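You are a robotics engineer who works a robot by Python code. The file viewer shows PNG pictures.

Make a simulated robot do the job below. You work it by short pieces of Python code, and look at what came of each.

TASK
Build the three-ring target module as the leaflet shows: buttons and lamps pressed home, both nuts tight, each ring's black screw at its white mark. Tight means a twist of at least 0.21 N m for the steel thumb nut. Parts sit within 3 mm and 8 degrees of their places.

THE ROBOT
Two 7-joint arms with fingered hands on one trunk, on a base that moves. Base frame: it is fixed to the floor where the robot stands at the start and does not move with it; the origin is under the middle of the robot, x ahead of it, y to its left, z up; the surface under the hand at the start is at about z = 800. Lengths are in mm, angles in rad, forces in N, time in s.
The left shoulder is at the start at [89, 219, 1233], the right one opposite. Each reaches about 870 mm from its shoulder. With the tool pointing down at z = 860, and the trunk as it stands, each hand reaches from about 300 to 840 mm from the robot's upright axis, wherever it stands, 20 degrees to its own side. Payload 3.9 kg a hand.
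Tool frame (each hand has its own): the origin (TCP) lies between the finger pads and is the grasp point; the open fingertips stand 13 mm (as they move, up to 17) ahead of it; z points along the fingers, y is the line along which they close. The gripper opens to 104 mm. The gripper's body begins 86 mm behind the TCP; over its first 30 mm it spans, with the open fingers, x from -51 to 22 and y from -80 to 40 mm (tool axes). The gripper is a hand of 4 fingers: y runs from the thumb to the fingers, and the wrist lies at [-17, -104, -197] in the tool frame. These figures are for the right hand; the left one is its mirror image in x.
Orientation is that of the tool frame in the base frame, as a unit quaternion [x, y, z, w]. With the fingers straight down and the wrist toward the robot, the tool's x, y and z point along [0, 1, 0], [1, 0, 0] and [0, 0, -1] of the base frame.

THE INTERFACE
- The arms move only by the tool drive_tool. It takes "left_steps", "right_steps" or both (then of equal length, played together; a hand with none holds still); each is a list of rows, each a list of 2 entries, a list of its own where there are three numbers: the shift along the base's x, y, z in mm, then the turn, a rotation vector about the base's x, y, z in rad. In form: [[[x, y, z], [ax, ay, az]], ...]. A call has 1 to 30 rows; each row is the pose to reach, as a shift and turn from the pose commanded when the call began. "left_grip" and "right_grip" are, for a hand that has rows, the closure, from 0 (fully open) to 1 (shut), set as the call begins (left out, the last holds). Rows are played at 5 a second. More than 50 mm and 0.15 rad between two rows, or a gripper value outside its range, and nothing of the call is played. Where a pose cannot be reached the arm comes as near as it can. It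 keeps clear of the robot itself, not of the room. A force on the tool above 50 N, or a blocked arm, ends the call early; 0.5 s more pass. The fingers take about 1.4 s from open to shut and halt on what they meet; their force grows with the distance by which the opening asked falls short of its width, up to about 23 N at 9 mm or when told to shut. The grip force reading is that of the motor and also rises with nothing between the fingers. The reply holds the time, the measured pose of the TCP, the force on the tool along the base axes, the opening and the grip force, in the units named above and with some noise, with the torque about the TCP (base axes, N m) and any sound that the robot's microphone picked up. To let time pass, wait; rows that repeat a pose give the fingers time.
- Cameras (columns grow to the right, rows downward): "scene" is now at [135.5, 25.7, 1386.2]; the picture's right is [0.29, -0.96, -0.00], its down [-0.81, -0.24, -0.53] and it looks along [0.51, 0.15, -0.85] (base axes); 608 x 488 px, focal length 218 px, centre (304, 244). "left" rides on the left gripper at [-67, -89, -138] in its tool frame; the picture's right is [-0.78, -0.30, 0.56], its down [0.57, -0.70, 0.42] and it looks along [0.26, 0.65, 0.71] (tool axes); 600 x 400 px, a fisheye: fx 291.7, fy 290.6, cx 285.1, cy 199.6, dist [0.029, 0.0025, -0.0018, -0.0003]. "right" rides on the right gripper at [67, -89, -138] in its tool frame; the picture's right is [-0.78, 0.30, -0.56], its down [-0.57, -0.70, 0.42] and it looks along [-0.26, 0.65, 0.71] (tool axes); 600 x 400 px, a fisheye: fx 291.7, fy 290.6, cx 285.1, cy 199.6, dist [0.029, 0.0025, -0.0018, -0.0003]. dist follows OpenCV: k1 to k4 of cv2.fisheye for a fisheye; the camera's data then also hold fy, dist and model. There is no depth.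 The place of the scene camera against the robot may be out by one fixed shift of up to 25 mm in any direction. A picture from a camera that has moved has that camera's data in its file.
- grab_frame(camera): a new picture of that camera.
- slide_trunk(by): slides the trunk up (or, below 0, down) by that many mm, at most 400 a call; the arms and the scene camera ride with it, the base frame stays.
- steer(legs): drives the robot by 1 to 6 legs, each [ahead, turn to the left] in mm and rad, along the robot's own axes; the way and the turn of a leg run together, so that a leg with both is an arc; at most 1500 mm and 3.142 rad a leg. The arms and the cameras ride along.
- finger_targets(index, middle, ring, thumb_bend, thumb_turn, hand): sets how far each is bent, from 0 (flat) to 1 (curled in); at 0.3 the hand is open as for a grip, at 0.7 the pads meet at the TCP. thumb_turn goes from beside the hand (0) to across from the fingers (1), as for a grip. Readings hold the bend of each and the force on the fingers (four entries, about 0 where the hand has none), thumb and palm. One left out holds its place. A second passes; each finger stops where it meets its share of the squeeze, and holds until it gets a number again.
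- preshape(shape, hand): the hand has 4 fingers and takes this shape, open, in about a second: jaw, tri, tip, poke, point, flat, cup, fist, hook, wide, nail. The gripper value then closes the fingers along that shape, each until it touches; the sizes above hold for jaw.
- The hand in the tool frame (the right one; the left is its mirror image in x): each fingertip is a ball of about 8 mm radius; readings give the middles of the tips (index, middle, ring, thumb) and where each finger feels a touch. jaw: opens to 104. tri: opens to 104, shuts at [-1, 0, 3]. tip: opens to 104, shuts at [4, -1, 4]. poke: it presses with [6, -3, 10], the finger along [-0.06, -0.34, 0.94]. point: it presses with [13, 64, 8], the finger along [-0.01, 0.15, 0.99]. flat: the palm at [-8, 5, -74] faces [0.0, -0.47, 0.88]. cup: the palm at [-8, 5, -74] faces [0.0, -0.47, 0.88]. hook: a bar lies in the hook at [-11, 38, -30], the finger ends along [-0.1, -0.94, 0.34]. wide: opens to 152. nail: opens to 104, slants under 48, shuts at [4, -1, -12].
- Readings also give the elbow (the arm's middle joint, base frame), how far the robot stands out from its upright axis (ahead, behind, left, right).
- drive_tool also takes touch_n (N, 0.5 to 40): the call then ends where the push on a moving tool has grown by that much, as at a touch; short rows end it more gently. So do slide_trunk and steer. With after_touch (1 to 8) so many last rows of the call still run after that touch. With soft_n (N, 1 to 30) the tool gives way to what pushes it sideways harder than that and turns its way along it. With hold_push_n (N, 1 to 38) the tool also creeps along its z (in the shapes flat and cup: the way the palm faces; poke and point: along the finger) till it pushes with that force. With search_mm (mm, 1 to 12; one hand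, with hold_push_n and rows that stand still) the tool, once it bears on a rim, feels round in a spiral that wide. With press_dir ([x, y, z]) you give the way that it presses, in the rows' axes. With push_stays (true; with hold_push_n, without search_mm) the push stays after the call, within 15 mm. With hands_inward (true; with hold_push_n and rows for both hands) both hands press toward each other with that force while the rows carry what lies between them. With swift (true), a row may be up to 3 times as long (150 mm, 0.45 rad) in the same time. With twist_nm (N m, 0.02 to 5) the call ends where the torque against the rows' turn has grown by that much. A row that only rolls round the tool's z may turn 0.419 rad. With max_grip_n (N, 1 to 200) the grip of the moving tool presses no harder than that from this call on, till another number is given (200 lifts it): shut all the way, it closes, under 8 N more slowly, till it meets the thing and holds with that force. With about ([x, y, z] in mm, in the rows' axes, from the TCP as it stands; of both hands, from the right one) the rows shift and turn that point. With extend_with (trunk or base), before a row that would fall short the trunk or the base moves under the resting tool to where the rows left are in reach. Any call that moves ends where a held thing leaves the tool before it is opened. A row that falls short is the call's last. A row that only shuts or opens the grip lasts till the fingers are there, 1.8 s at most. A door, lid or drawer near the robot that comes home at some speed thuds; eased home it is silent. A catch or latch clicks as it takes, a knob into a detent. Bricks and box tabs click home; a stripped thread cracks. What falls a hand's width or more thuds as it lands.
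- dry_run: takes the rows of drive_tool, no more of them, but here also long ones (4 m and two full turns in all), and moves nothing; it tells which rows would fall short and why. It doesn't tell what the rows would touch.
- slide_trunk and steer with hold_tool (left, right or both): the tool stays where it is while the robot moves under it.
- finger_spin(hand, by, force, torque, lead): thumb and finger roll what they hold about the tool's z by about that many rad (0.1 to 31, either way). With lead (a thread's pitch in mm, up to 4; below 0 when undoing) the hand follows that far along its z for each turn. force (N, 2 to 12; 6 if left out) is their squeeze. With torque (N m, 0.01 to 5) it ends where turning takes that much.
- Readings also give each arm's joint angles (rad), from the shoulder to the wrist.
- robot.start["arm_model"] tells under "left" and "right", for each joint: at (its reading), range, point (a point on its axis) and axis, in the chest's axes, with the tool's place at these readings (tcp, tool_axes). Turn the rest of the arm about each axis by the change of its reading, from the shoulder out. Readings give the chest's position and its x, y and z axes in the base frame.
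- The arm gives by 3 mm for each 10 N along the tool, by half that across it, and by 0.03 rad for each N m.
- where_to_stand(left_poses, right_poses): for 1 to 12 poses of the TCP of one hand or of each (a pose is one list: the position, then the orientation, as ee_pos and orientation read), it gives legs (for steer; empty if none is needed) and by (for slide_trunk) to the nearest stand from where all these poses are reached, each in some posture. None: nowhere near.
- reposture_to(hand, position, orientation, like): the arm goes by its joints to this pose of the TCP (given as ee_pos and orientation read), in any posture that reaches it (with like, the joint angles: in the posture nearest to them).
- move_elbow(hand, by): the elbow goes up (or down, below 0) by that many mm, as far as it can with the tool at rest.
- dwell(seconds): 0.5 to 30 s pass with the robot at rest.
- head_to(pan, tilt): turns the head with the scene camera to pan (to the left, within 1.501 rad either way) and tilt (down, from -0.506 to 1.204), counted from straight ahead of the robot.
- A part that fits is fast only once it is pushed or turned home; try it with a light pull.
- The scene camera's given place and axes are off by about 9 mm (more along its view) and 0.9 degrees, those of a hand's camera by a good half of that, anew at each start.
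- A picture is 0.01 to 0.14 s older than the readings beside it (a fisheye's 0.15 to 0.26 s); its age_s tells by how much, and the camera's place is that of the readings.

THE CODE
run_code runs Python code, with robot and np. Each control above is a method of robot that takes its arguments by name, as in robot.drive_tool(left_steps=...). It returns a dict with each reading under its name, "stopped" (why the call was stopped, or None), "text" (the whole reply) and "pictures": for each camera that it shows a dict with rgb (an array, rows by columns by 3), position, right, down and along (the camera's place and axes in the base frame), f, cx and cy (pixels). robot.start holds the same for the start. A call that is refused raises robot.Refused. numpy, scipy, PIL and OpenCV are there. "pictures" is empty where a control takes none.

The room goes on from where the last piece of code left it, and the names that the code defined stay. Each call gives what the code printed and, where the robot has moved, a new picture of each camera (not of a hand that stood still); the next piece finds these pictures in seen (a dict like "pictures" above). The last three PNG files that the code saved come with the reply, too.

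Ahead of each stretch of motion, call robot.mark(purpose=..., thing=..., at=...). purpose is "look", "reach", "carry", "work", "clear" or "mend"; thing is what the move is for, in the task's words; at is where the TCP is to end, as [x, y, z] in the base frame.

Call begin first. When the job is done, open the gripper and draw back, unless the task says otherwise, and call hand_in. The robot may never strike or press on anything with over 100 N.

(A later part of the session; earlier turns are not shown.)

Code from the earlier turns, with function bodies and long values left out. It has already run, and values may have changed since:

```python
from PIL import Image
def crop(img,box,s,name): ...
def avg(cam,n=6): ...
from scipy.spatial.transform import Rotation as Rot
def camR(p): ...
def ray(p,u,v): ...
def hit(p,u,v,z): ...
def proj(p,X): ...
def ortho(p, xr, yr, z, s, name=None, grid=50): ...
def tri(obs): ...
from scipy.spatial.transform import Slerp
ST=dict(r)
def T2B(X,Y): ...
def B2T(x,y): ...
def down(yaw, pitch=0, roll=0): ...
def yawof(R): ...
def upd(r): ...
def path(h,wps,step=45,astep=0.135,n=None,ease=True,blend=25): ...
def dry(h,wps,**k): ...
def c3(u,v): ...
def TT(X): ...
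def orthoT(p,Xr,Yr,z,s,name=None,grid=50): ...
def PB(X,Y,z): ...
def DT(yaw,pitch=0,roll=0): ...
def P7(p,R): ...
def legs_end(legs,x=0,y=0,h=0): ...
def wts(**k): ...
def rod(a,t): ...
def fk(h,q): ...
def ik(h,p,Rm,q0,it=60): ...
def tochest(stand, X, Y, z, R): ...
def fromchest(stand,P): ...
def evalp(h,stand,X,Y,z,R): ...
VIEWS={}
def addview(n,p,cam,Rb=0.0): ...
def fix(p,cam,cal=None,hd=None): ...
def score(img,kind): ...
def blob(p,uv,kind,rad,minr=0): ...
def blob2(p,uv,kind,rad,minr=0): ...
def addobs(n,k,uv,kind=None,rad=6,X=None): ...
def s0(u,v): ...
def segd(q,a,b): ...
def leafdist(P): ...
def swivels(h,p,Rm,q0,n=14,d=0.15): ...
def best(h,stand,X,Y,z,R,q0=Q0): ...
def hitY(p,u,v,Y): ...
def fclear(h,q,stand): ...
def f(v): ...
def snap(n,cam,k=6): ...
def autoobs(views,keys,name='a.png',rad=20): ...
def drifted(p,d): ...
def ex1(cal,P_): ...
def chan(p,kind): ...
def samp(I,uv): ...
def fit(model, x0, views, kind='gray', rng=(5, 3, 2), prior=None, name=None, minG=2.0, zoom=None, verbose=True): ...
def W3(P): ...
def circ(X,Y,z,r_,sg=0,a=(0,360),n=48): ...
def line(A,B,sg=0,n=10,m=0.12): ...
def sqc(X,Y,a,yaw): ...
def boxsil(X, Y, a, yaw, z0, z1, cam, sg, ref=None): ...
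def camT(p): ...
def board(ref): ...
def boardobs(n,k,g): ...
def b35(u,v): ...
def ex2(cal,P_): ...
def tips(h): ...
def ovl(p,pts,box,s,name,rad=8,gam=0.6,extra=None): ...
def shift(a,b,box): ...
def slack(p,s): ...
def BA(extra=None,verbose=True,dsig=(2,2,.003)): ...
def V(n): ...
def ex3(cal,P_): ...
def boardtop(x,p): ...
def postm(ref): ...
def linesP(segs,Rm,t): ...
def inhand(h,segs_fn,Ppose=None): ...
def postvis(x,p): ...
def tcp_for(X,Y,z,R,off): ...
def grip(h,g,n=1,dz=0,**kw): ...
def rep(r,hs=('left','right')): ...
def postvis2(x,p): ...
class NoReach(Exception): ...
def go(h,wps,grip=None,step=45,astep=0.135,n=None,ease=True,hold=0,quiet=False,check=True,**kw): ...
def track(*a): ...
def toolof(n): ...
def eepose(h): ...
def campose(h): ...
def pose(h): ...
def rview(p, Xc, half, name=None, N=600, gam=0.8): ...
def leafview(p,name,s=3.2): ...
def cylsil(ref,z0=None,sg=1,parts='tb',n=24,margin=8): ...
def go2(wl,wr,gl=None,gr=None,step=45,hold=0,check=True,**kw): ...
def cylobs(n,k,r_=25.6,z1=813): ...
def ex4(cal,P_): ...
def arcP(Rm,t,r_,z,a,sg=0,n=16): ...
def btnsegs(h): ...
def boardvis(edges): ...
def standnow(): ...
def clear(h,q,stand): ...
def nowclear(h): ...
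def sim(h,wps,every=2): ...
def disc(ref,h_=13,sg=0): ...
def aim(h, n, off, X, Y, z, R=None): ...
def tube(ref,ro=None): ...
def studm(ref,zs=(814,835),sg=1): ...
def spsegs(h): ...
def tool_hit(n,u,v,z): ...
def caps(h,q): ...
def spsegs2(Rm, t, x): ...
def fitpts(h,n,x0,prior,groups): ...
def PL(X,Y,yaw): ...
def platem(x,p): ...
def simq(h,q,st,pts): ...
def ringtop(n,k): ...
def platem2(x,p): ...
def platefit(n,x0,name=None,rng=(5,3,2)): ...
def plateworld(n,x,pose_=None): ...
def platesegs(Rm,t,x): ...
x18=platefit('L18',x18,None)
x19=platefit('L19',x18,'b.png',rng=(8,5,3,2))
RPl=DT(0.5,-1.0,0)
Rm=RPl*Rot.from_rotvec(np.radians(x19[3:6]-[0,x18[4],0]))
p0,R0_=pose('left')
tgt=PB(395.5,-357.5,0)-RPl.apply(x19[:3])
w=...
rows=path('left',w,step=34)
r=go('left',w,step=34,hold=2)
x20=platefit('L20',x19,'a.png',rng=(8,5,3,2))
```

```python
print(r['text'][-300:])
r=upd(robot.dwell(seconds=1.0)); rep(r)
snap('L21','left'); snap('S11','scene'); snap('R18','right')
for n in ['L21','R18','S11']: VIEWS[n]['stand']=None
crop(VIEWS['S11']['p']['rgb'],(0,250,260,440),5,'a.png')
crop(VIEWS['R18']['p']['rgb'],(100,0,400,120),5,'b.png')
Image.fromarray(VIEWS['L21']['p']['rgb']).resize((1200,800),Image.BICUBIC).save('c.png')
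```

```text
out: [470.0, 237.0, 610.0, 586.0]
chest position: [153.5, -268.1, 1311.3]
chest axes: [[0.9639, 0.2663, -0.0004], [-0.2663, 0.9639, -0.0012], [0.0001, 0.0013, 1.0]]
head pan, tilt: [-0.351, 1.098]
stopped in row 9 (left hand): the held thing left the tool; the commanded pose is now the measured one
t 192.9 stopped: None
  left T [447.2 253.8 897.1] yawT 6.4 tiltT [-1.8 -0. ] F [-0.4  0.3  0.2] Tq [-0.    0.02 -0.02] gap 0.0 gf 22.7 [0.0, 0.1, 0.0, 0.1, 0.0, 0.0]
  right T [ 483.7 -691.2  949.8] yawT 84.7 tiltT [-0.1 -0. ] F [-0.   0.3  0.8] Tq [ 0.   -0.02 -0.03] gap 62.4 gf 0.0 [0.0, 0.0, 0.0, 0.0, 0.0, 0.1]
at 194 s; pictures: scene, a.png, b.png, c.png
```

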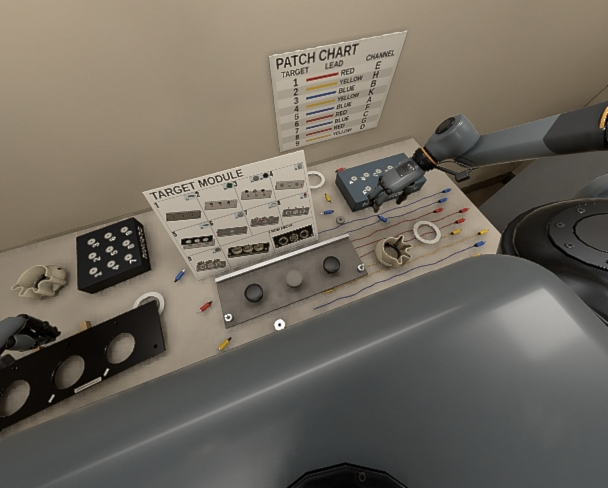

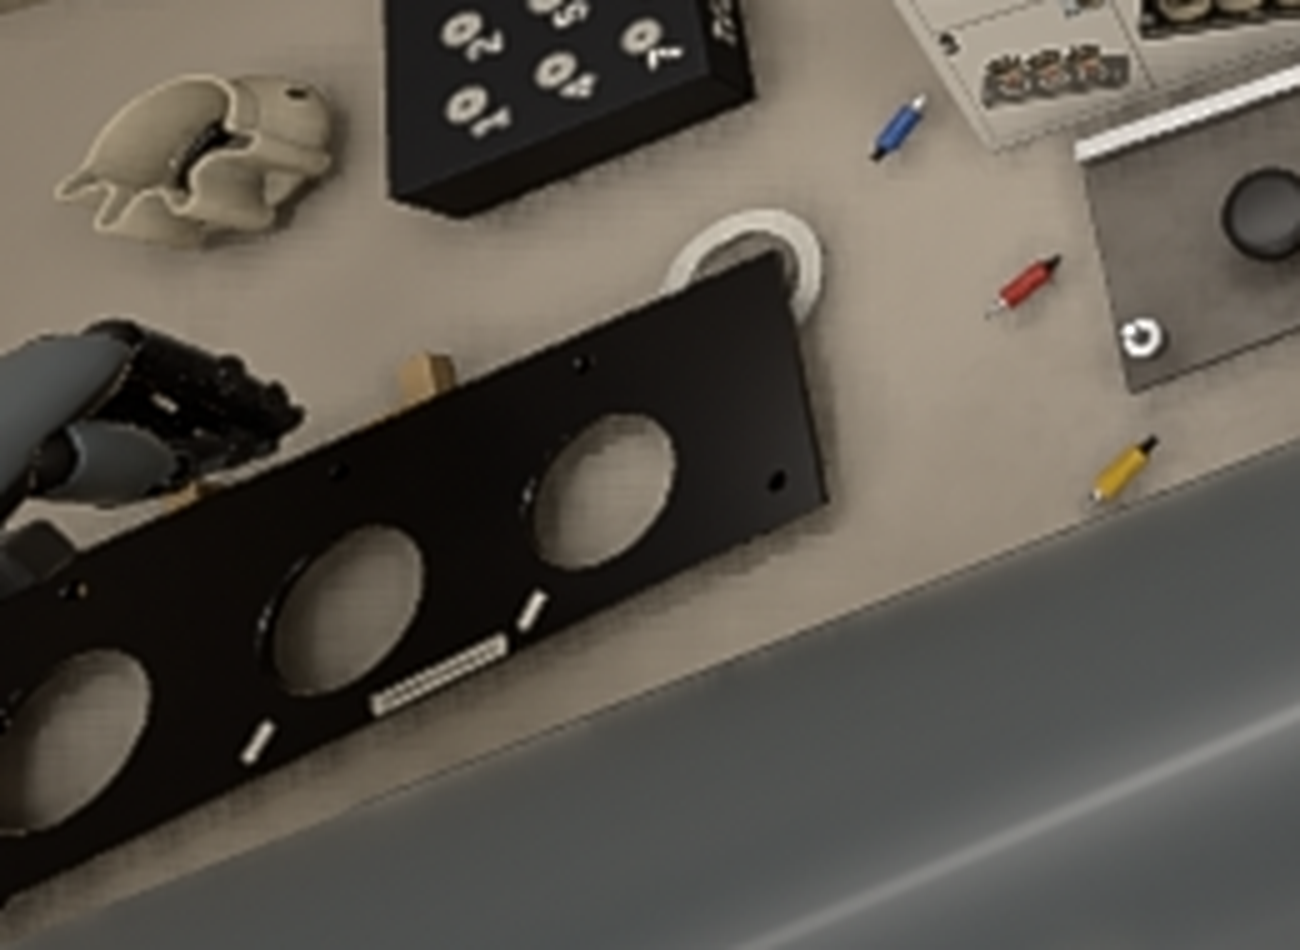

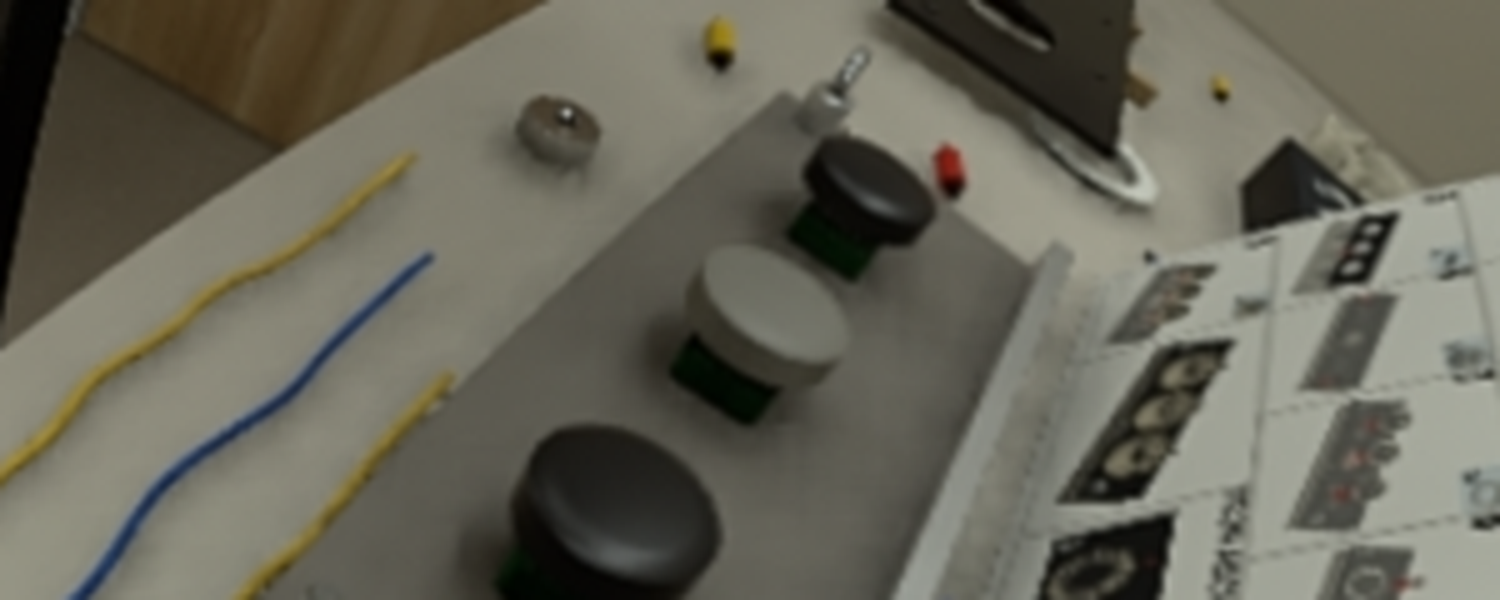

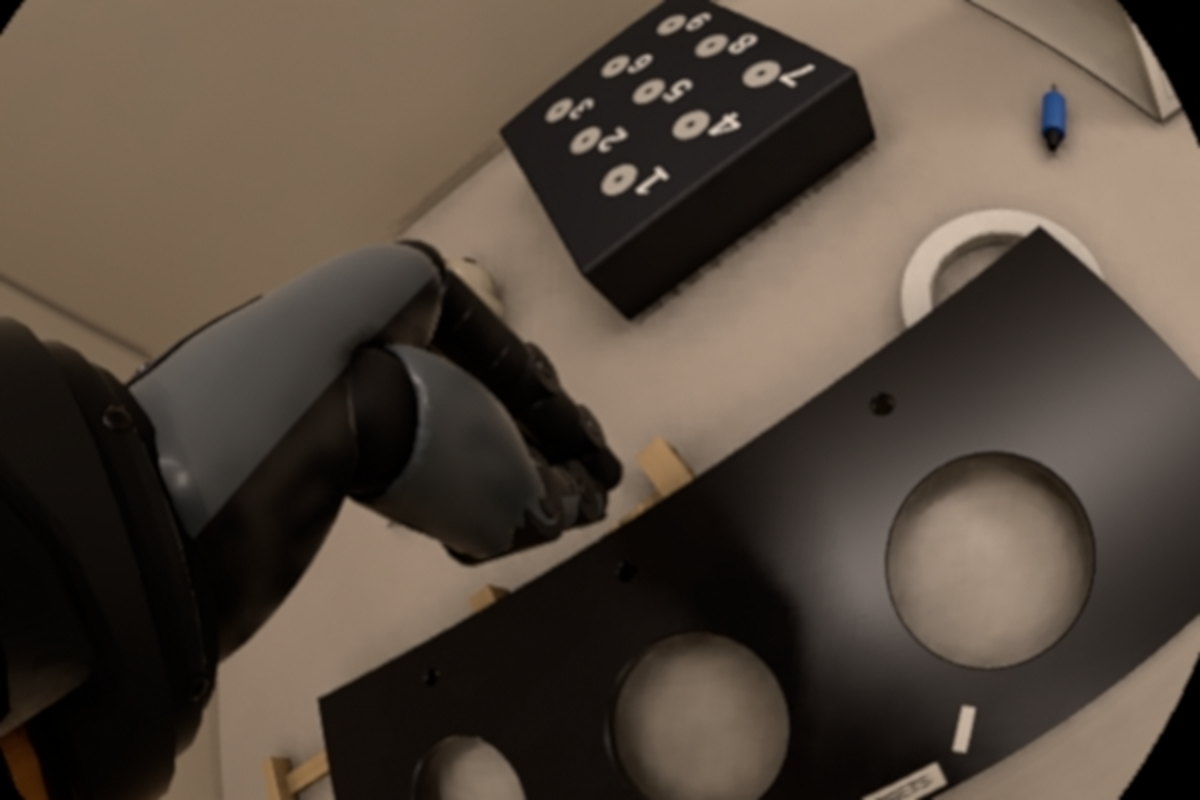

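```python
def rim(ref,arcs):
    def m(x,p):
        X,Y,r_,z=x; return [circ(X,Y,z,r_,0,a,20) for a in arcs]
    return m
ims=[np.array(orthoT(V(n),(290,460),(-800,-630),z,3,None,grid=20)) for z in (862,880) for n in ('R11','R16','S10')]
Image.fromarray(np.vstack([np.hstack(ims[:3]),np.hstack(ims[3:])])).save('a.png')
```

```text
at 194 s; pictures: a.png
```

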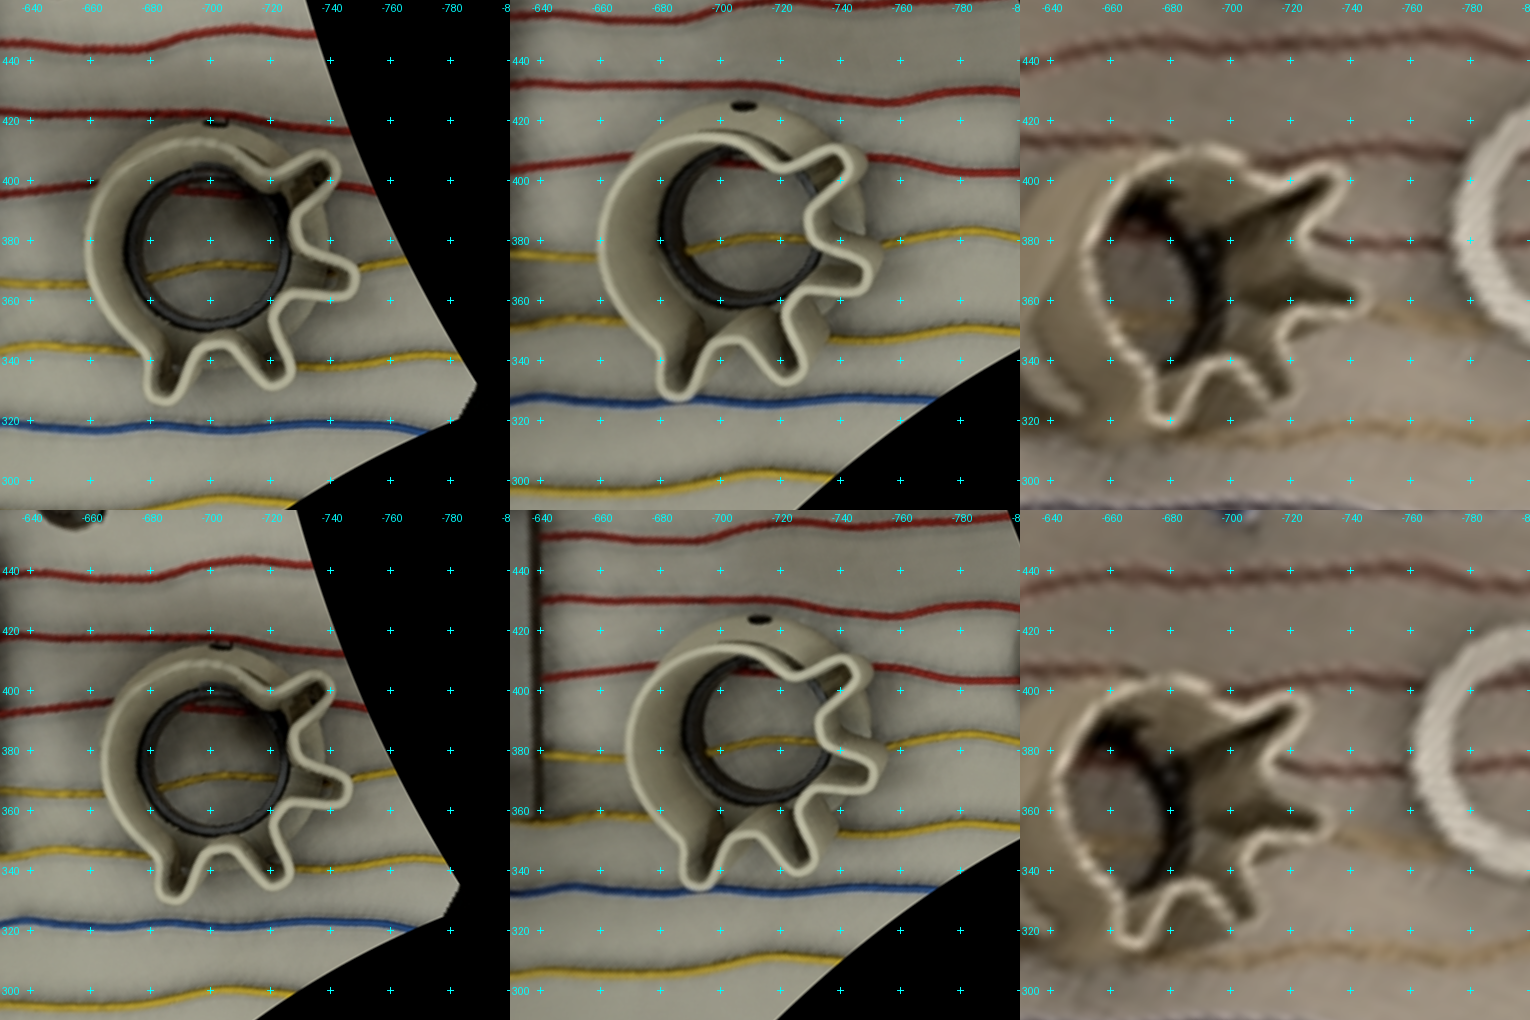

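```python
def plateW(x,p):
    X,Y,z,rx,ry,yaw=x; Rm=DT(yaw)*Rot.from_rotvec(np.radians([rx,ry,0])); t=PB(X,Y,z)
    if p.get('model')=='fisheye':
        S=[([-225,91,0],[-110,91,0],1,0,1),([100,91,0],[226,91,0],1,0,1),([-230.7,10,0],[-230.7,88,0],1,0,1),([230.7,88,0],[230.7,20,0],1,0,1),([-80,-62.3,8],[-150,-62.3,8],1,0,1)]
        return linesP(S,Rm,t)+[arcP(Rm,t+Rm.apply([-125,0,0]),38,0,(-80,60),-1,24),arcP(Rm,t,38,0,(130,250),-1,20),arcP(Rm,t+Rm.apply([125,0,0]),38,0,(130,190),-1,10)]
    S=[([-160,91,0],[-70,91,0],1,0,1),([-230.7,-55,8],[-230.7,50,8],1,0,1),([200,-62.3,8],[-220,-62.3,8],1,0,1)]
    return linesP(S,Rm,t)+[arcP(Rm,t+Rm.apply([l,0,0]),38,0,(180,280),-1,12) for l in(-125,0,125)]
p=V('L21'); M=TT(hit(p,350,362,824)); R_h=TT(hit(p,495,280,824)); print(M,R_h,np.linalg.norm(M-R_h))
yaw=np.degrees(np.arctan2(R_h[0]-M[0],-(R_h[1]-M[1])))
xw=fit(plateW,[M[0],M[1],824,0,0,yaw],[V('L21'),V('S11')],'gray',prior=[5,5,3,2,2,2],rng=(6,4,3,2),minG=1.5,name='a.png')
orthoT(V('L21'),(230,560),(0,680),816,2,'b.png',grid=25)
orthoT(V('S11'),(230,560),(0,680),816,2,'c.png',grid=25)
```

```text
[371.  266.3 824. ] [382.9 147.1 824. ] 119.79252898240358
fit [370.9  271.38 824.69   0.53  -0.49   5.84] n [72, 62] med 0.19
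at 194 s; pictures: a.png, b.png, c.png
```

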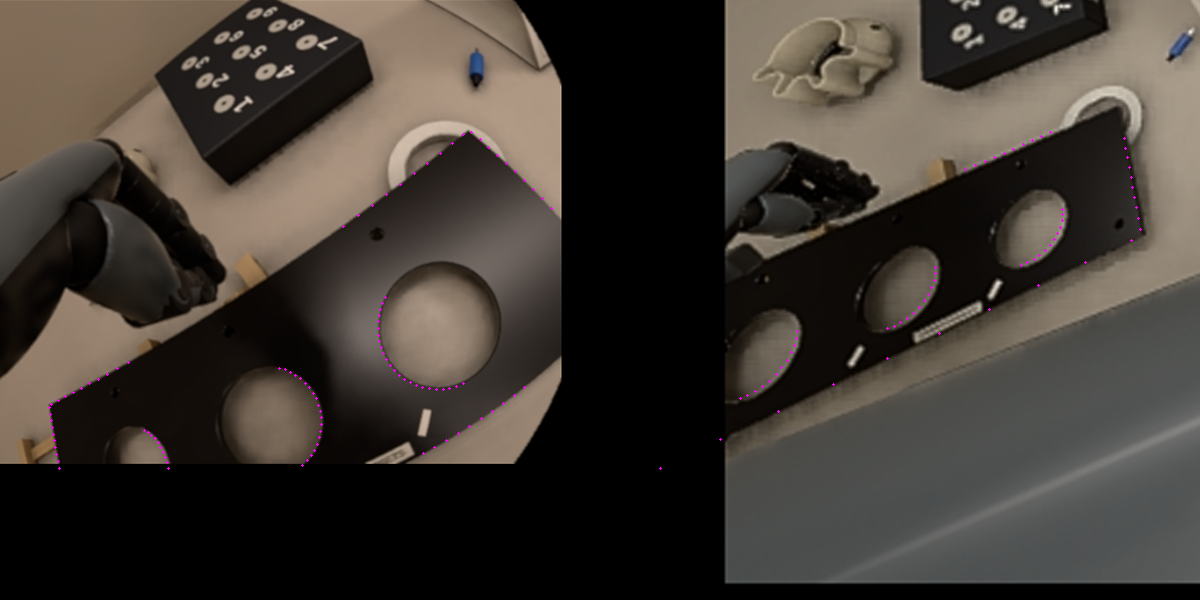

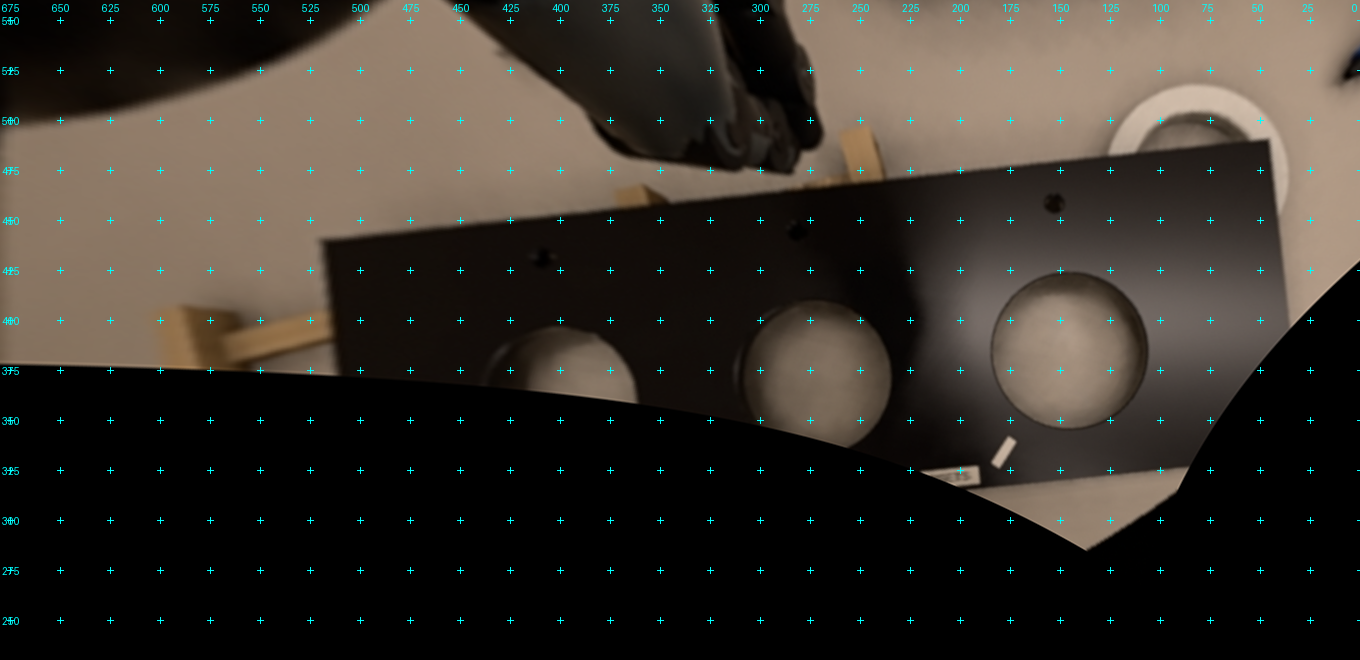

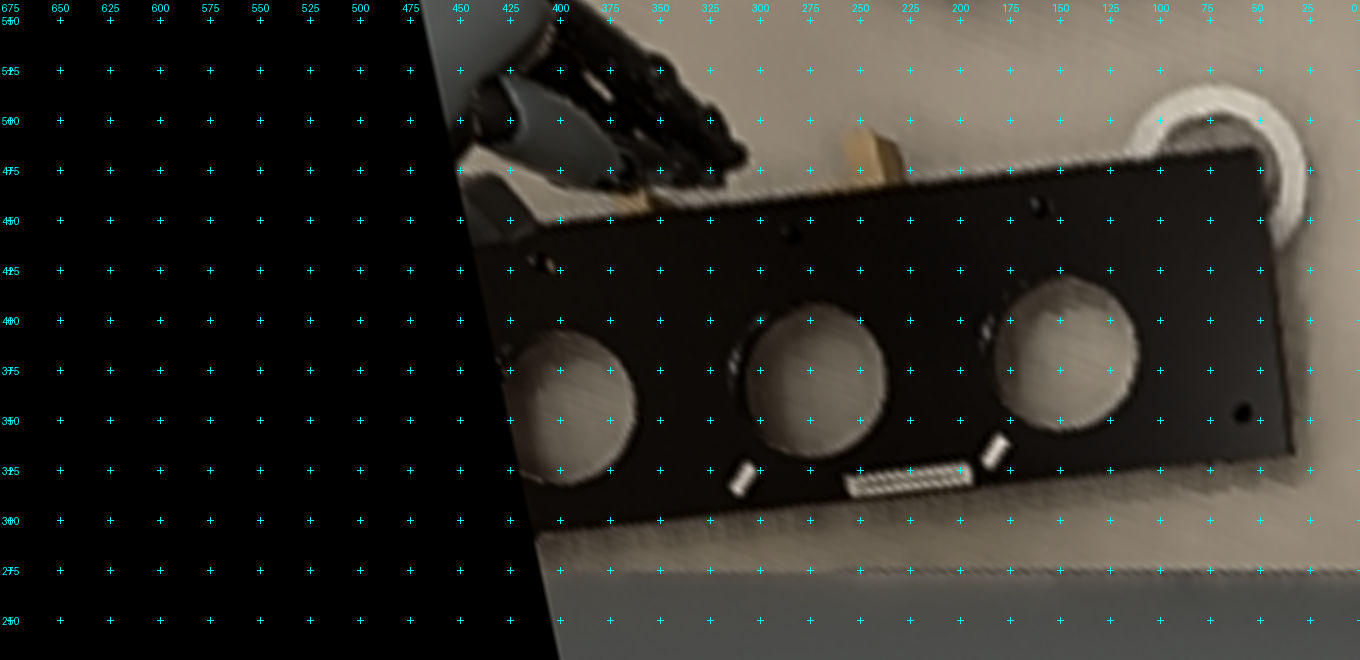

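```python
Pp=PL(370.9,271.4,5.84); RP=DT(5.84,7); g=PB(*Pp(65.3,0,822.3))
robot.mark(purpose='mend',thing='front plate',at=g.round().tolist())
r=go('left',[(g+[0,0,45],RP),(g+[0,0,20],RP)],grip=0.35,step=14,hold=2); nowclear('left')
snap('L22','left'); VIEWS['L22']['stand']=None
def plateW2(x,p):
    X,Y,z,rx,ry,yaw=x; return platesegs(DT(yaw)*Rot.from_rotvec(np.radians([rx,ry,0])),PB(X,Y,z),x)
xw=fit(plateW2,[370.9,271.4,824,0,0,5.84],[V('L22')],'gray',prior=[4,4,.5,.2,.2,2],rng=(6,4,3,2),minG=1.2,name='a.png'); print(ST['left_fingertips'])
```

```text
t 195.4 stopped: None
  left T [436.2 277.1 842. ] yawT 5.9 tiltT [7.  0.8] F [-0.4 -0.8  0. ] Tq [-0.01  0.   -0.01] gap 70.0 gf 0.1 [0.1, 0.0, 0.0, 0.0, 0.1, 0.0]
left [-0.625, 0.826, 0.241, 1.745, 1.077, -0.515, -0.225] elbow [  13.4  128.1 1150.4] [('mid/B0', 119), ('palm/B0', 144), ('ringf/B0', 150)]
fit [372.96 271.7  823.86  -0.04  -0.35   5.83] n [98] med 0.1
[[-11.7, 41.2, 4.6], [10.4, 42.3, 4.0], [31.9, 41.8, 0.3], [-0.3, -43.3, 2.3]]
at 195 s; pictures: scene, left, a.png
```

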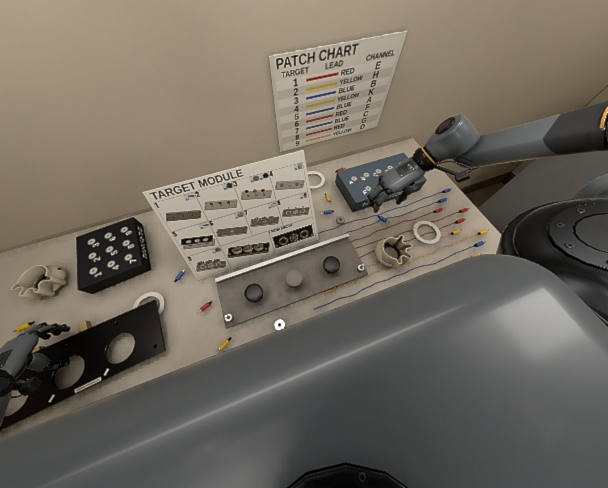

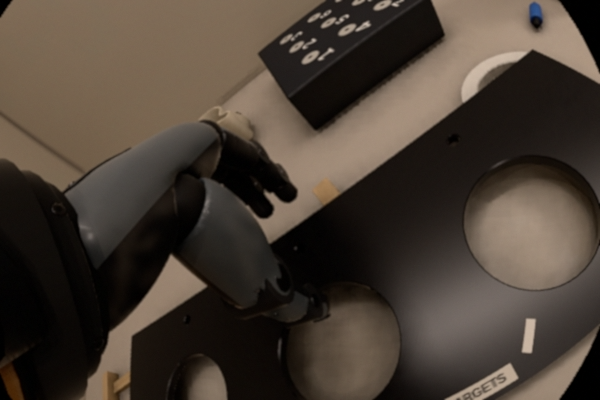

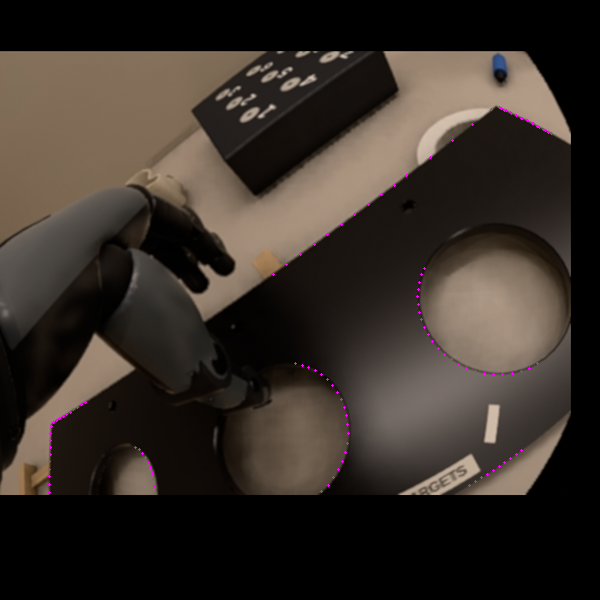

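```python
Pp=PL(372.5,271.6,5.84); g=PB(*Pp(65.3,0.5,821.8))
r=go('left',[(g+[0,0,7],RP),(g,RP)],step=7,ease=False,touch_n=3)
if r['stopped'] is None:
    r=grip('left',1.0,n=1); r=grip('left',1.0,n=1)
    snap('L23','left'); VIEWS['L23']['stand']=None
    p0,R0_=toolof('L23'); x0=np.r_[R0_.inv().apply(PB(372.5,271.6,824)-p0),np.degrees((R0_.inv()*DT(5.84)).as_rotvec())]
    x23=platefit('L23',x0,rng=(6,4,3,2)); print(plateworld('L23',x23))
    p0,R0_=pose('left')
    r=go('left',[(p0+[0,0,11],None)],step=4,ease=False,hold=2); print(ST['left_fingertips'])
    snap('L24','left'); VIEWS['L24']['stand']=None; x24=platefit('L24',x23,rng=(8,5,3,2)); print(plateworld('L24',x24))
    r=upd(robot.dwell(seconds=3)); rep(r,('left',)); print(ST['left_fingertips'])
    snap('L25','left'); VIEWS['L25']['stand']=None; x25=platefit('L25',x24,'a.png',rng=(8,5,3,2)); print(plateworld('L25',x25))
```

```text
t 196.6 stopped: None
  left T [436.7 280.6 823.1] yawT 5.9 tiltT [6.9 0.8] F [-0.9 -0.4 -0.4] Tq [-0.01 -0.01  0.02] gap 70.0 gf 0.0 [0.1, 0.0, 0.0, 0.1, 0.0, 0.1]
t 197.9 stopped: None
  left T [436.7 280.7 823.6] yawT 5.9 tiltT [7.  0.8] F [ 2.1  0.1 -0.7] Tq [-0.   -0.01 -0.02] gap 52.8 gf 7.1 [1.3, 0.0, 0.1, 0.1, 0.1, 0.0]
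  tips [[-9.9, 30.8, 5.6], [11.0, 32.0, 3.7], [32.3, 31.6, 0.5], [-0.3, -37.2, 3.3]]
t 199.1 stopped: None
  left T [436.3 280.6 822.3] yawT 5.9 tiltT [7.1 0.8] F [ 0.2  0.2 -1.1] Tq [ 0.02 -0.14 -0.01] gap 44.0 gf 22.7 [13.6, 7.2, 2.6, 0.0, 23.7, 0.1]
  tips [[-8.7, 29.0, 4.5], [11.4, 30.4, 3.6], [31.5, 29.5, -0.3], [-0.2, -35.1, 3.2]]
fit [ -1.26 -66.9  -11.25   7.37  -0.26  -0.21] n [97] med 0.07
{'M': array([369.4, 271.6, 824.9]), 'hL': array([305.7, 478.5, 816.1]), 'hR': array([351.4,  55.8, 818.1]), 'back': array([459.8, 281.3, 816.6])}
t 200.2 stopped: None
  left T [436.2 280.6 835.1] yawT 6.0 tiltT [7.  0.6] F [ 0.   0.1 -5.9] Tq [-0.03 -0.25 -0.02] gap 43.4 gf 23.0 [13.5, 6.7, 2.5, 0.0, 24.5, 0.0]
[[-8.7, 29.0, 4.5], [11.4, 30.4, 3.6], [31.5, 29.5, -0.3], [-0.2, -35.1, 3.2]]
fit [ -1.33 -67.29 -10.19   6.58   0.21  -0.25] n [100] med 0.08
{'M': array([368.6, 271.9, 835.9]), 'hL': array([304.5, 478.7, 827.8]), 'hR': array([351.3,  56.1, 827.4]), 'back': array([459.1, 281.9, 828.7])}
t 203.2 stopped: None
  left T [436.4 280.7 835.2] yawT 6.0 tiltT [7.1 0.6] F [-0.4  0.2 -5.2] Tq [ 0.03 -0.26  0.02] gap 43.4 gf 23.8 [13.5, 6.6, 2.6, 0.0, 24.6, 0.1]
[[-8.7, 29.0, 4.5], [11.4, 30.4, 3.6], [31.5, 29.5, -0.3], [-0.2, -35.1, 3.2]]
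fit [ -1.4  -67.22  -9.97   6.52   0.1   -0.27] n [100] med 0.08
{'M': array([368.9, 272. , 835.8]), 'hL': array([304.9, 478.8, 827.2]), 'hR': array([351.6,  56.2, 827.5]), 'back': array([459.5, 282. , 828.8])}
at 203 s; pictures: scene, left, a.png
```

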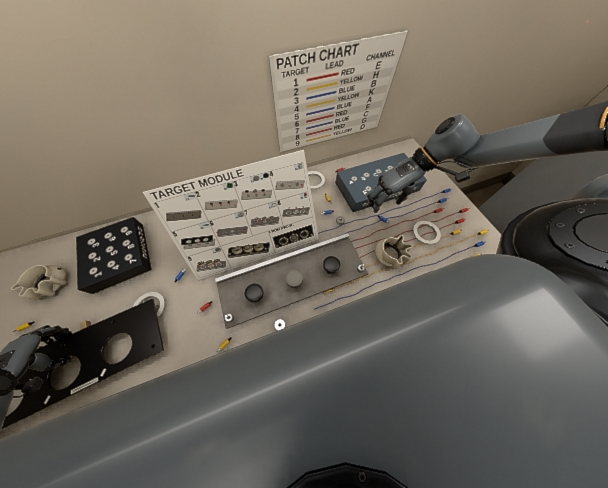

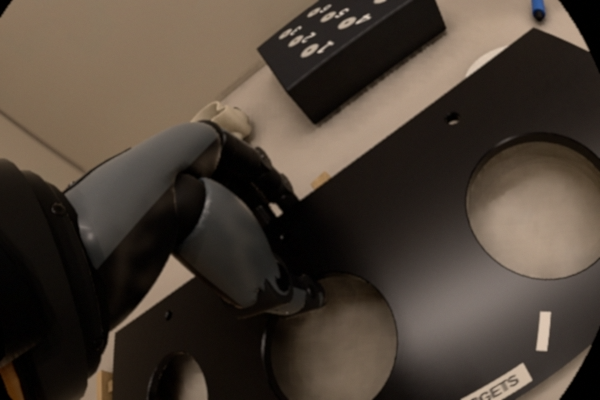

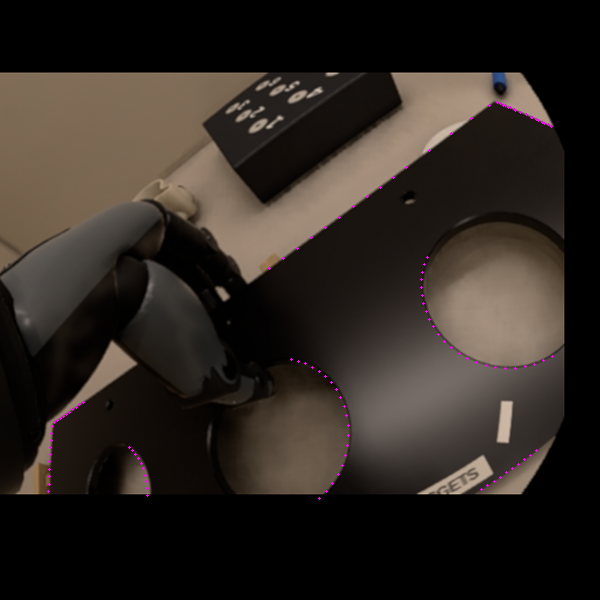

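```python
def spath(h,wps,n):
    from scipy.interpolate import PchipInterpolator
    p0,R0_=pose(h); Ps=[p0]; Rs=[R0_]
    for w in wps: Ps.append(np.array(w[0],float)); Rs.append(w[1] if w[1] is not None else Rs[-1])
    c=np.r_[0,np.cumsum([np.linalg.norm(Ps[i+1]-Ps[i])+1e-3+200*(Rs[i+1]*Rs[i].inv()).magnitude() for i in range(len(wps))])]
    f=PchipInterpolator(c,np.array(Ps)); sl=Slerp(c,Rot.concatenate(Rs)); t=np.arange(1,n+1)/n; s=(0.5-0.5*np.cos(np.pi*t))*c[-1]; s=np.minimum(s,c[-1])
    return [[(f(a)-p0).round(2).tolist(),(sl(a)*R0_.inv()).as_rotvec().round(5).tolist()] for a in s]
def gos(h,wps,n,hold=2,grip=None,**kw):
    rows=spath(h,wps,n); rows+=[rows[-1]]*hold; a={h+'_steps':rows}
    d=robot.dry_run(**a)
    if 'every row is in reach' not in d['text']: raise NoReach(d['text'])
    if grip is not None: a[h+'_grip']=grip
    r=upd(robot.drive_tool(**a,**kw)); rep(r,(h,))
    if 'out of reach' in r['text']: raise NoReach(r['text'][-400:])
    return r
robot.mark(purpose='carry',thing='front plate',at=PB(461,-357,862).round().tolist())
RPl=DT(0.75,6.6,-0.3)
r=gos('left',[(PB(452,200,838),DT(3,6.8)),(PB(462,135,842),RPl)],14); nowclear('left')
snap('L26','left'); VIEWS['L26']['stand']=None; x26=platefit('L26',x25,'a.png',rng=(8,5,3,2)); print(plateworld('L26',x26))
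```

```text
t 206.5 stopped: None
  left T [462.  132.6 841. ] yawT 0.5 tiltT [ 6.3 -0.2] F [ 0.7  0.3 -6.7] Tq [ 0.01 -0.24  0.01] gap 43.4 gf 22.9 [13.5, 6.5, 2.5, 0.0, 24.6, 0.0]
left [-0.6, 0.586, 0.084, 2.012, 0.576, -0.653, 0.024] elbow [   3.8   73.2 1105. ] [('mid/B0', 80), ('ringf/B0', 102), ('palm/B0', 110)]
fit [ -1.39 -67.12  -9.7    6.46   0.02  -0.18] n [102] med 0.11
{'M': array([394.9, 130.9, 842.7]), 'hL': array([351.3, 343. , 834.1]), 'hR': array([356.5, -82.2, 835.5]), 'back': array([485.9, 132. , 834.6])}
at 207 s; pictures: scene, left, a.png
```

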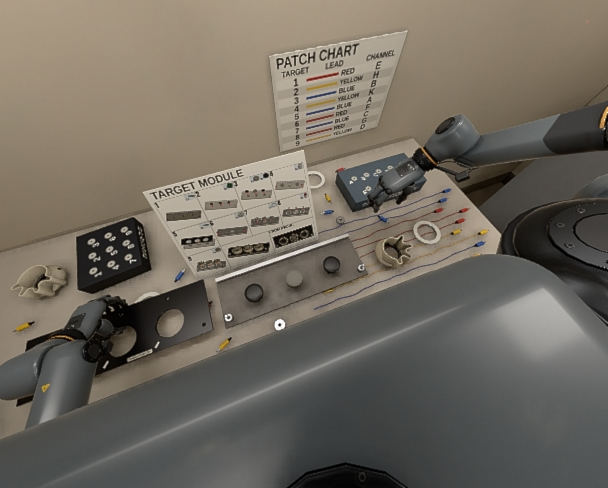

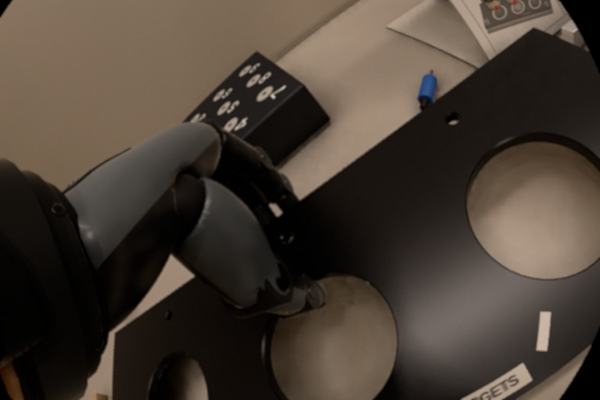

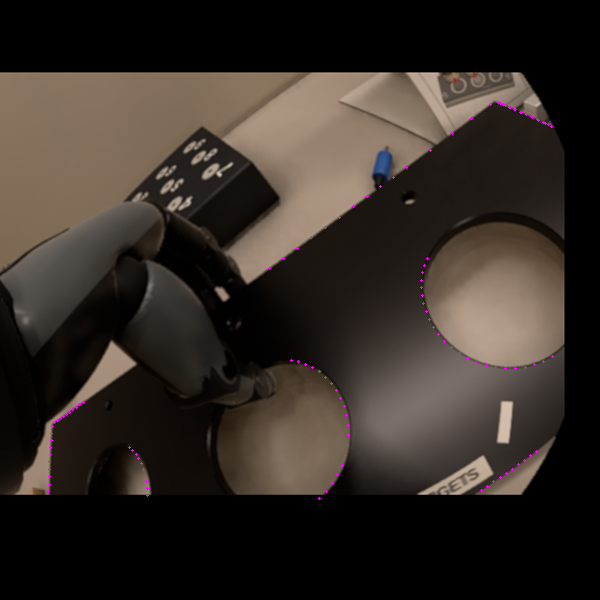

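```python
r=gos('left',[(PB(462,125,868),RPl),(PB(462,95,879),RPl),(PB(462,-20,880),RPl)],16,hold=0); nowclear('left')
if r['stopped'] is None:
    r=gos('left',[(PB(462.5,-356,879),RPl)],24); nowclear('left')
    snap('L27','left'); snap('R19','right'); snap('S12','scene')
    for n in ['L27','R19','S12']: VIEWS[n]['stand']=None
    x27=platefit('L27',x26,'a.png',rng=(8,5,3,2)); print(plateworld('L27',x27))
    rview(V('R19'),PB(357,-570,860),60,'b.png'); crop(VIEWS['S12']['p']['rgb'],(200,220,400,340),6,'c.png')
```

```text
t 210.8 stopped: None
  left T [462.3 -18.4 879.5] yawT 0.6 tiltT [ 6.7 -0.1] F [-0.2 -0.2 -5.7] Tq [ 0.05 -0.23  0.  ] gap 43.4 gf 23.3 [13.1, 7.9, 2.3, 0.0, 25.3, 0.0]
left [-0.634, 0.278, -0.185, 2.271, 0.028, -0.855, 0.213] elbow [ -13.4  -14.8 1072.6] [('mid/L', 81), ('thumb/L', 100), ('palm/L', 106)]
t 216.4 stopped: None
  left T [ 462.3 -357.3  879.4] yawT 1.1 tiltT [ 6.6 -0.2] F [-0.7  0.2 -5.1] Tq [ 0.02 -0.27  0.  ] gap 43.8 gf 22.7 [13.4, 7.1, 2.6, 0.0, 25.2, 0.0]
left [-0.023, 0.183, -1.136, 1.84, -0.644, -1.36, 1.211] elbow [ 151.3  -53.  1020.7] [('mid/L', 56), ('ringf/L', 75), ('thumb/L', 87)]
fit [ -3.6  -67.49  -8.2    5.19  -0.08  -1.18] n [112] med 0.16
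{'M': array([ 395.2, -362.5,  878.7]), 'hL': array([ 346.1, -151.8,  867.9]), 'hR': array([ 362.8, -576.6,  871.5]), 'back': array([ 486.3, -359. ,  873. ])}
at 216 s; pictures: scene, left, a.png, b.png, c.png
```

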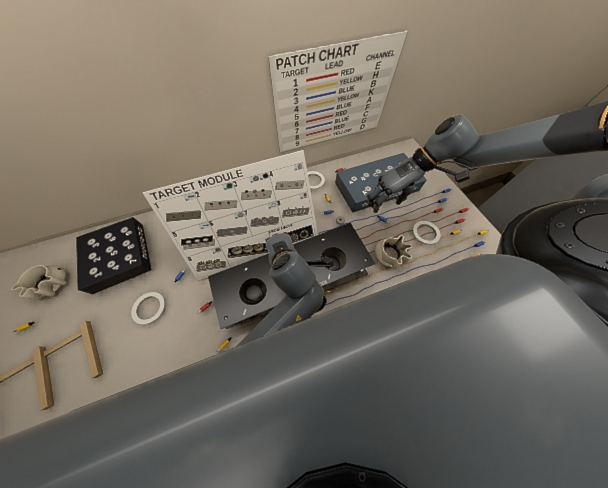

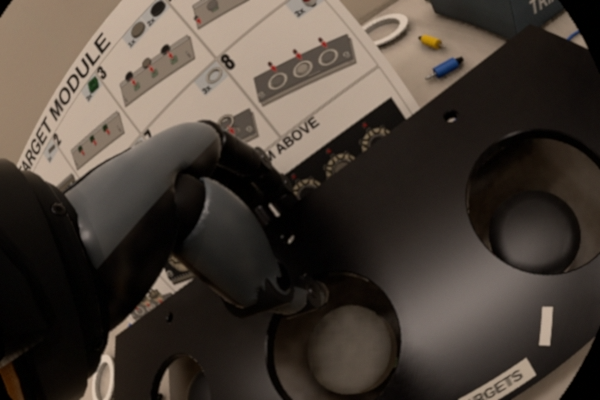

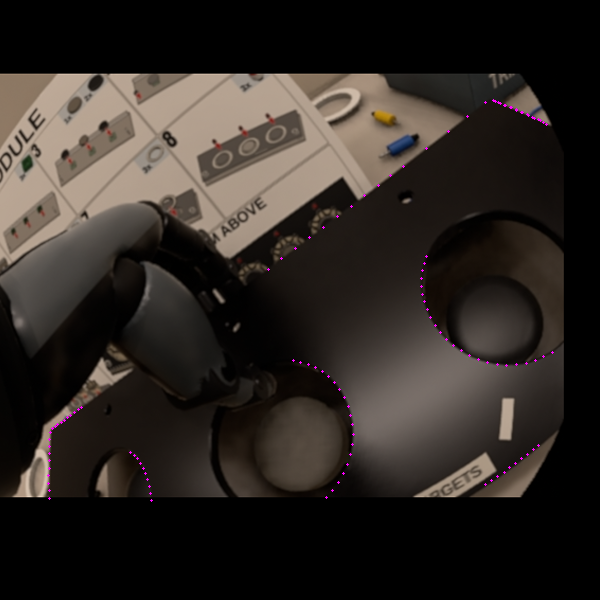

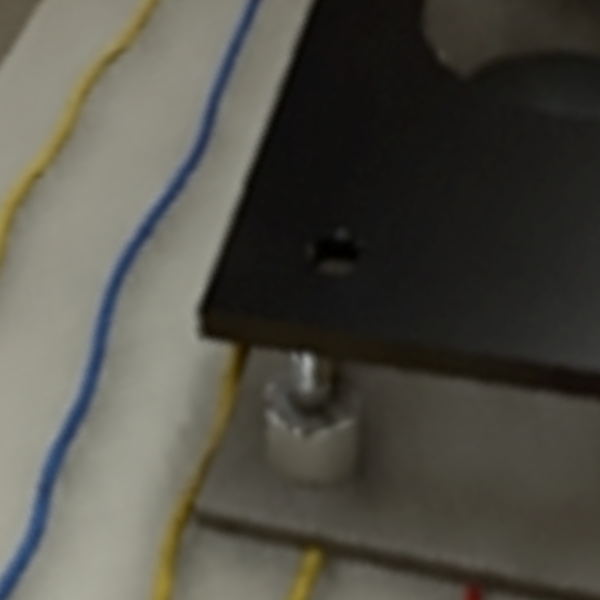

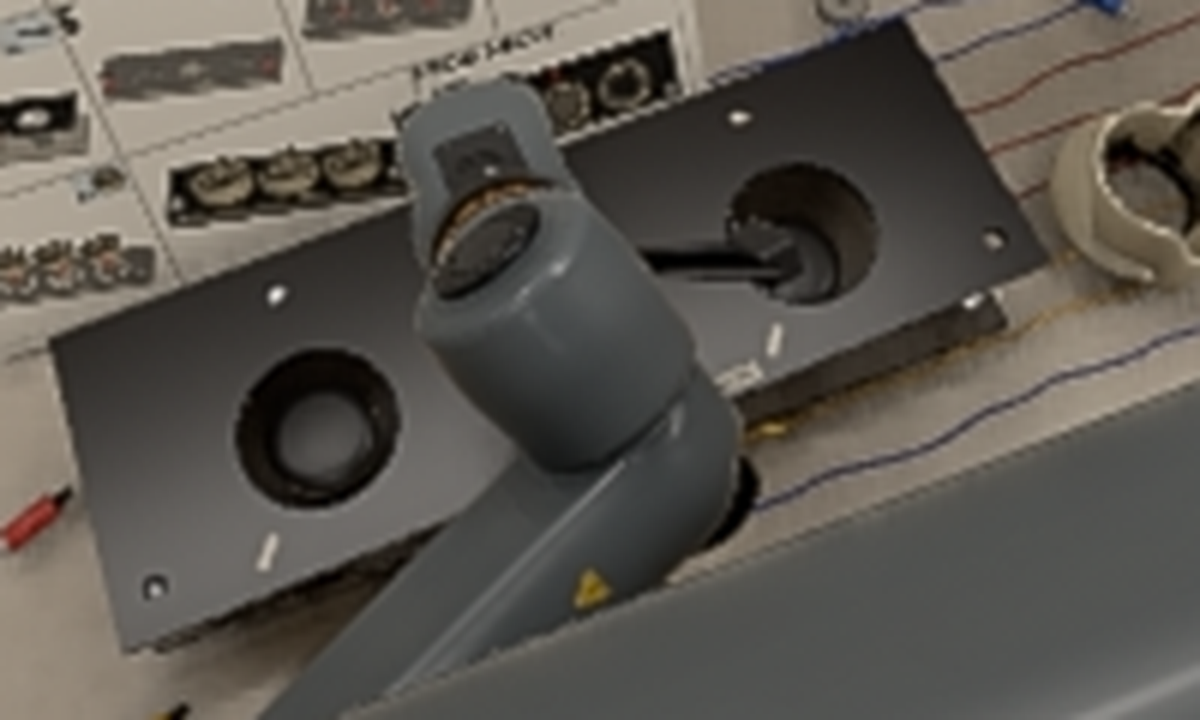

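```python
print(VIEWS['S10']['p']['position'],VIEWS['S12']['p']['position'],VIEWS['R17']['p']['position'],VIEWS['R19']['p']['position'])
print(shift(VIEWS['S10']['p']['rgb'],VIEWS['S12']['p']['rgb'],(340,160,480,260)),shift(VIEWS['R17']['p']['rgb'],VIEWS['R19']['p']['rgb'],(20,170,180,330)))
def farnear(P,p,z1,h_,r_,sg=0,parts='tb',n=16,mg=15):
    c=camT(p); a=np.degrees(np.arctan2(c[1]-P[1],c[0]-P[0])); a=round(a/10)*10; out=[]
    if 't' in parts: out.append(circ(P[0],P[1],z1,r_,sg,(a+90+mg,a+270-mg),n))
    if 'b' in parts: out.append(circ(P[0],P[1],z1-h_,r_,sg,(a-90+mg,a+90-mg),n))
    if 'n' in parts: out.append(circ(P[0],P[1],z1,r_,sg,(a-90+mg,a+90-mg),n))
    return out
def modS(x,p):
    X,Y,yaw,dz,sl,sf=x; P=PL(X,Y,yaw); out=[]
    for l in(-125,125): out+=farnear(P(0,l,0),p,847.5+dz,12.5,25.8,1)
    for l in(-sl,sl): out+=[circ(*P(sf,l,0)[:2],832+dz,9.4,-1,n=20)]
    return out
mS=fit(modS,[396,-358,0.45,0,212.6,-41],[V('S10')],'gray',prior=[5,5,1,3,2,2],rng=(3,2),name='a.png')
def modR(x,p):
    X,Y,yaw,dz=x; P=PL(X,Y,yaw); out=[]
    for l in(-125,125): out+=farnear(P(0,l,0),p,847.5+dz,12.5,25.8,1,'t')
    out+=farnear(P(0,0,0),p,847.5+dz,12.5,25.8,0,'tb'); out+=farnear(P(0,-125,0),p,847.5+dz,12.5,25.8,0,'b')
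    out+=farnear(P(mS[5],-mS[4],0),p,832+dz,20,9.5,0,'tb'); out+=farnear(P(mS[5],mS[4],0),p,832+dz,20,9.5,0,'b')
    return out
mR=fit(modR,[398,-358,0.45,0],[V('R17')],'gray',prior=[5,5,.7,2],rng=(4,3,2),name='b.png')
def modL(x,p):
    X,Y,yaw,dz=x; P=PL(X,Y,yaw)
    return [circ(*P(0,0,0)[:2],847.5+dz,25.6,-1,n=36),circ(*P(0,-125,0)[:2],847.5+dz,25.6,0,(-130,60),24)]
mL=fit(modL,[396,-358,0.45,0],[V('L27')],'gray',prior=[5,5,.7,1.5],rng=(6,4,3,2),name='c.png',minG=1)
```

```text
[ 282.3 -262.6 1469.5] [ 283.  -263.3 1470.1] [ 603.8 -634.5 1088.8] [ 603.7 -632.6 1086.4]
((-0.053707271236774545, 0.05043341057766071), 0.9835557187928093) ((0.09162871985088827, -0.7351672157702183), 0.9240245869755745)
fit [ 395.6  -359.93    0.42    0.27  211.14  -40.04] n [104] med 0.15
fit [ 397.02 -362.35    0.89    2.09] n [114] med 0.23
fit [ 395.59 -359.32    0.57   -0.18] n [43] med 0.23
at 216 s; pictures: a.png, b.png, c.png
```

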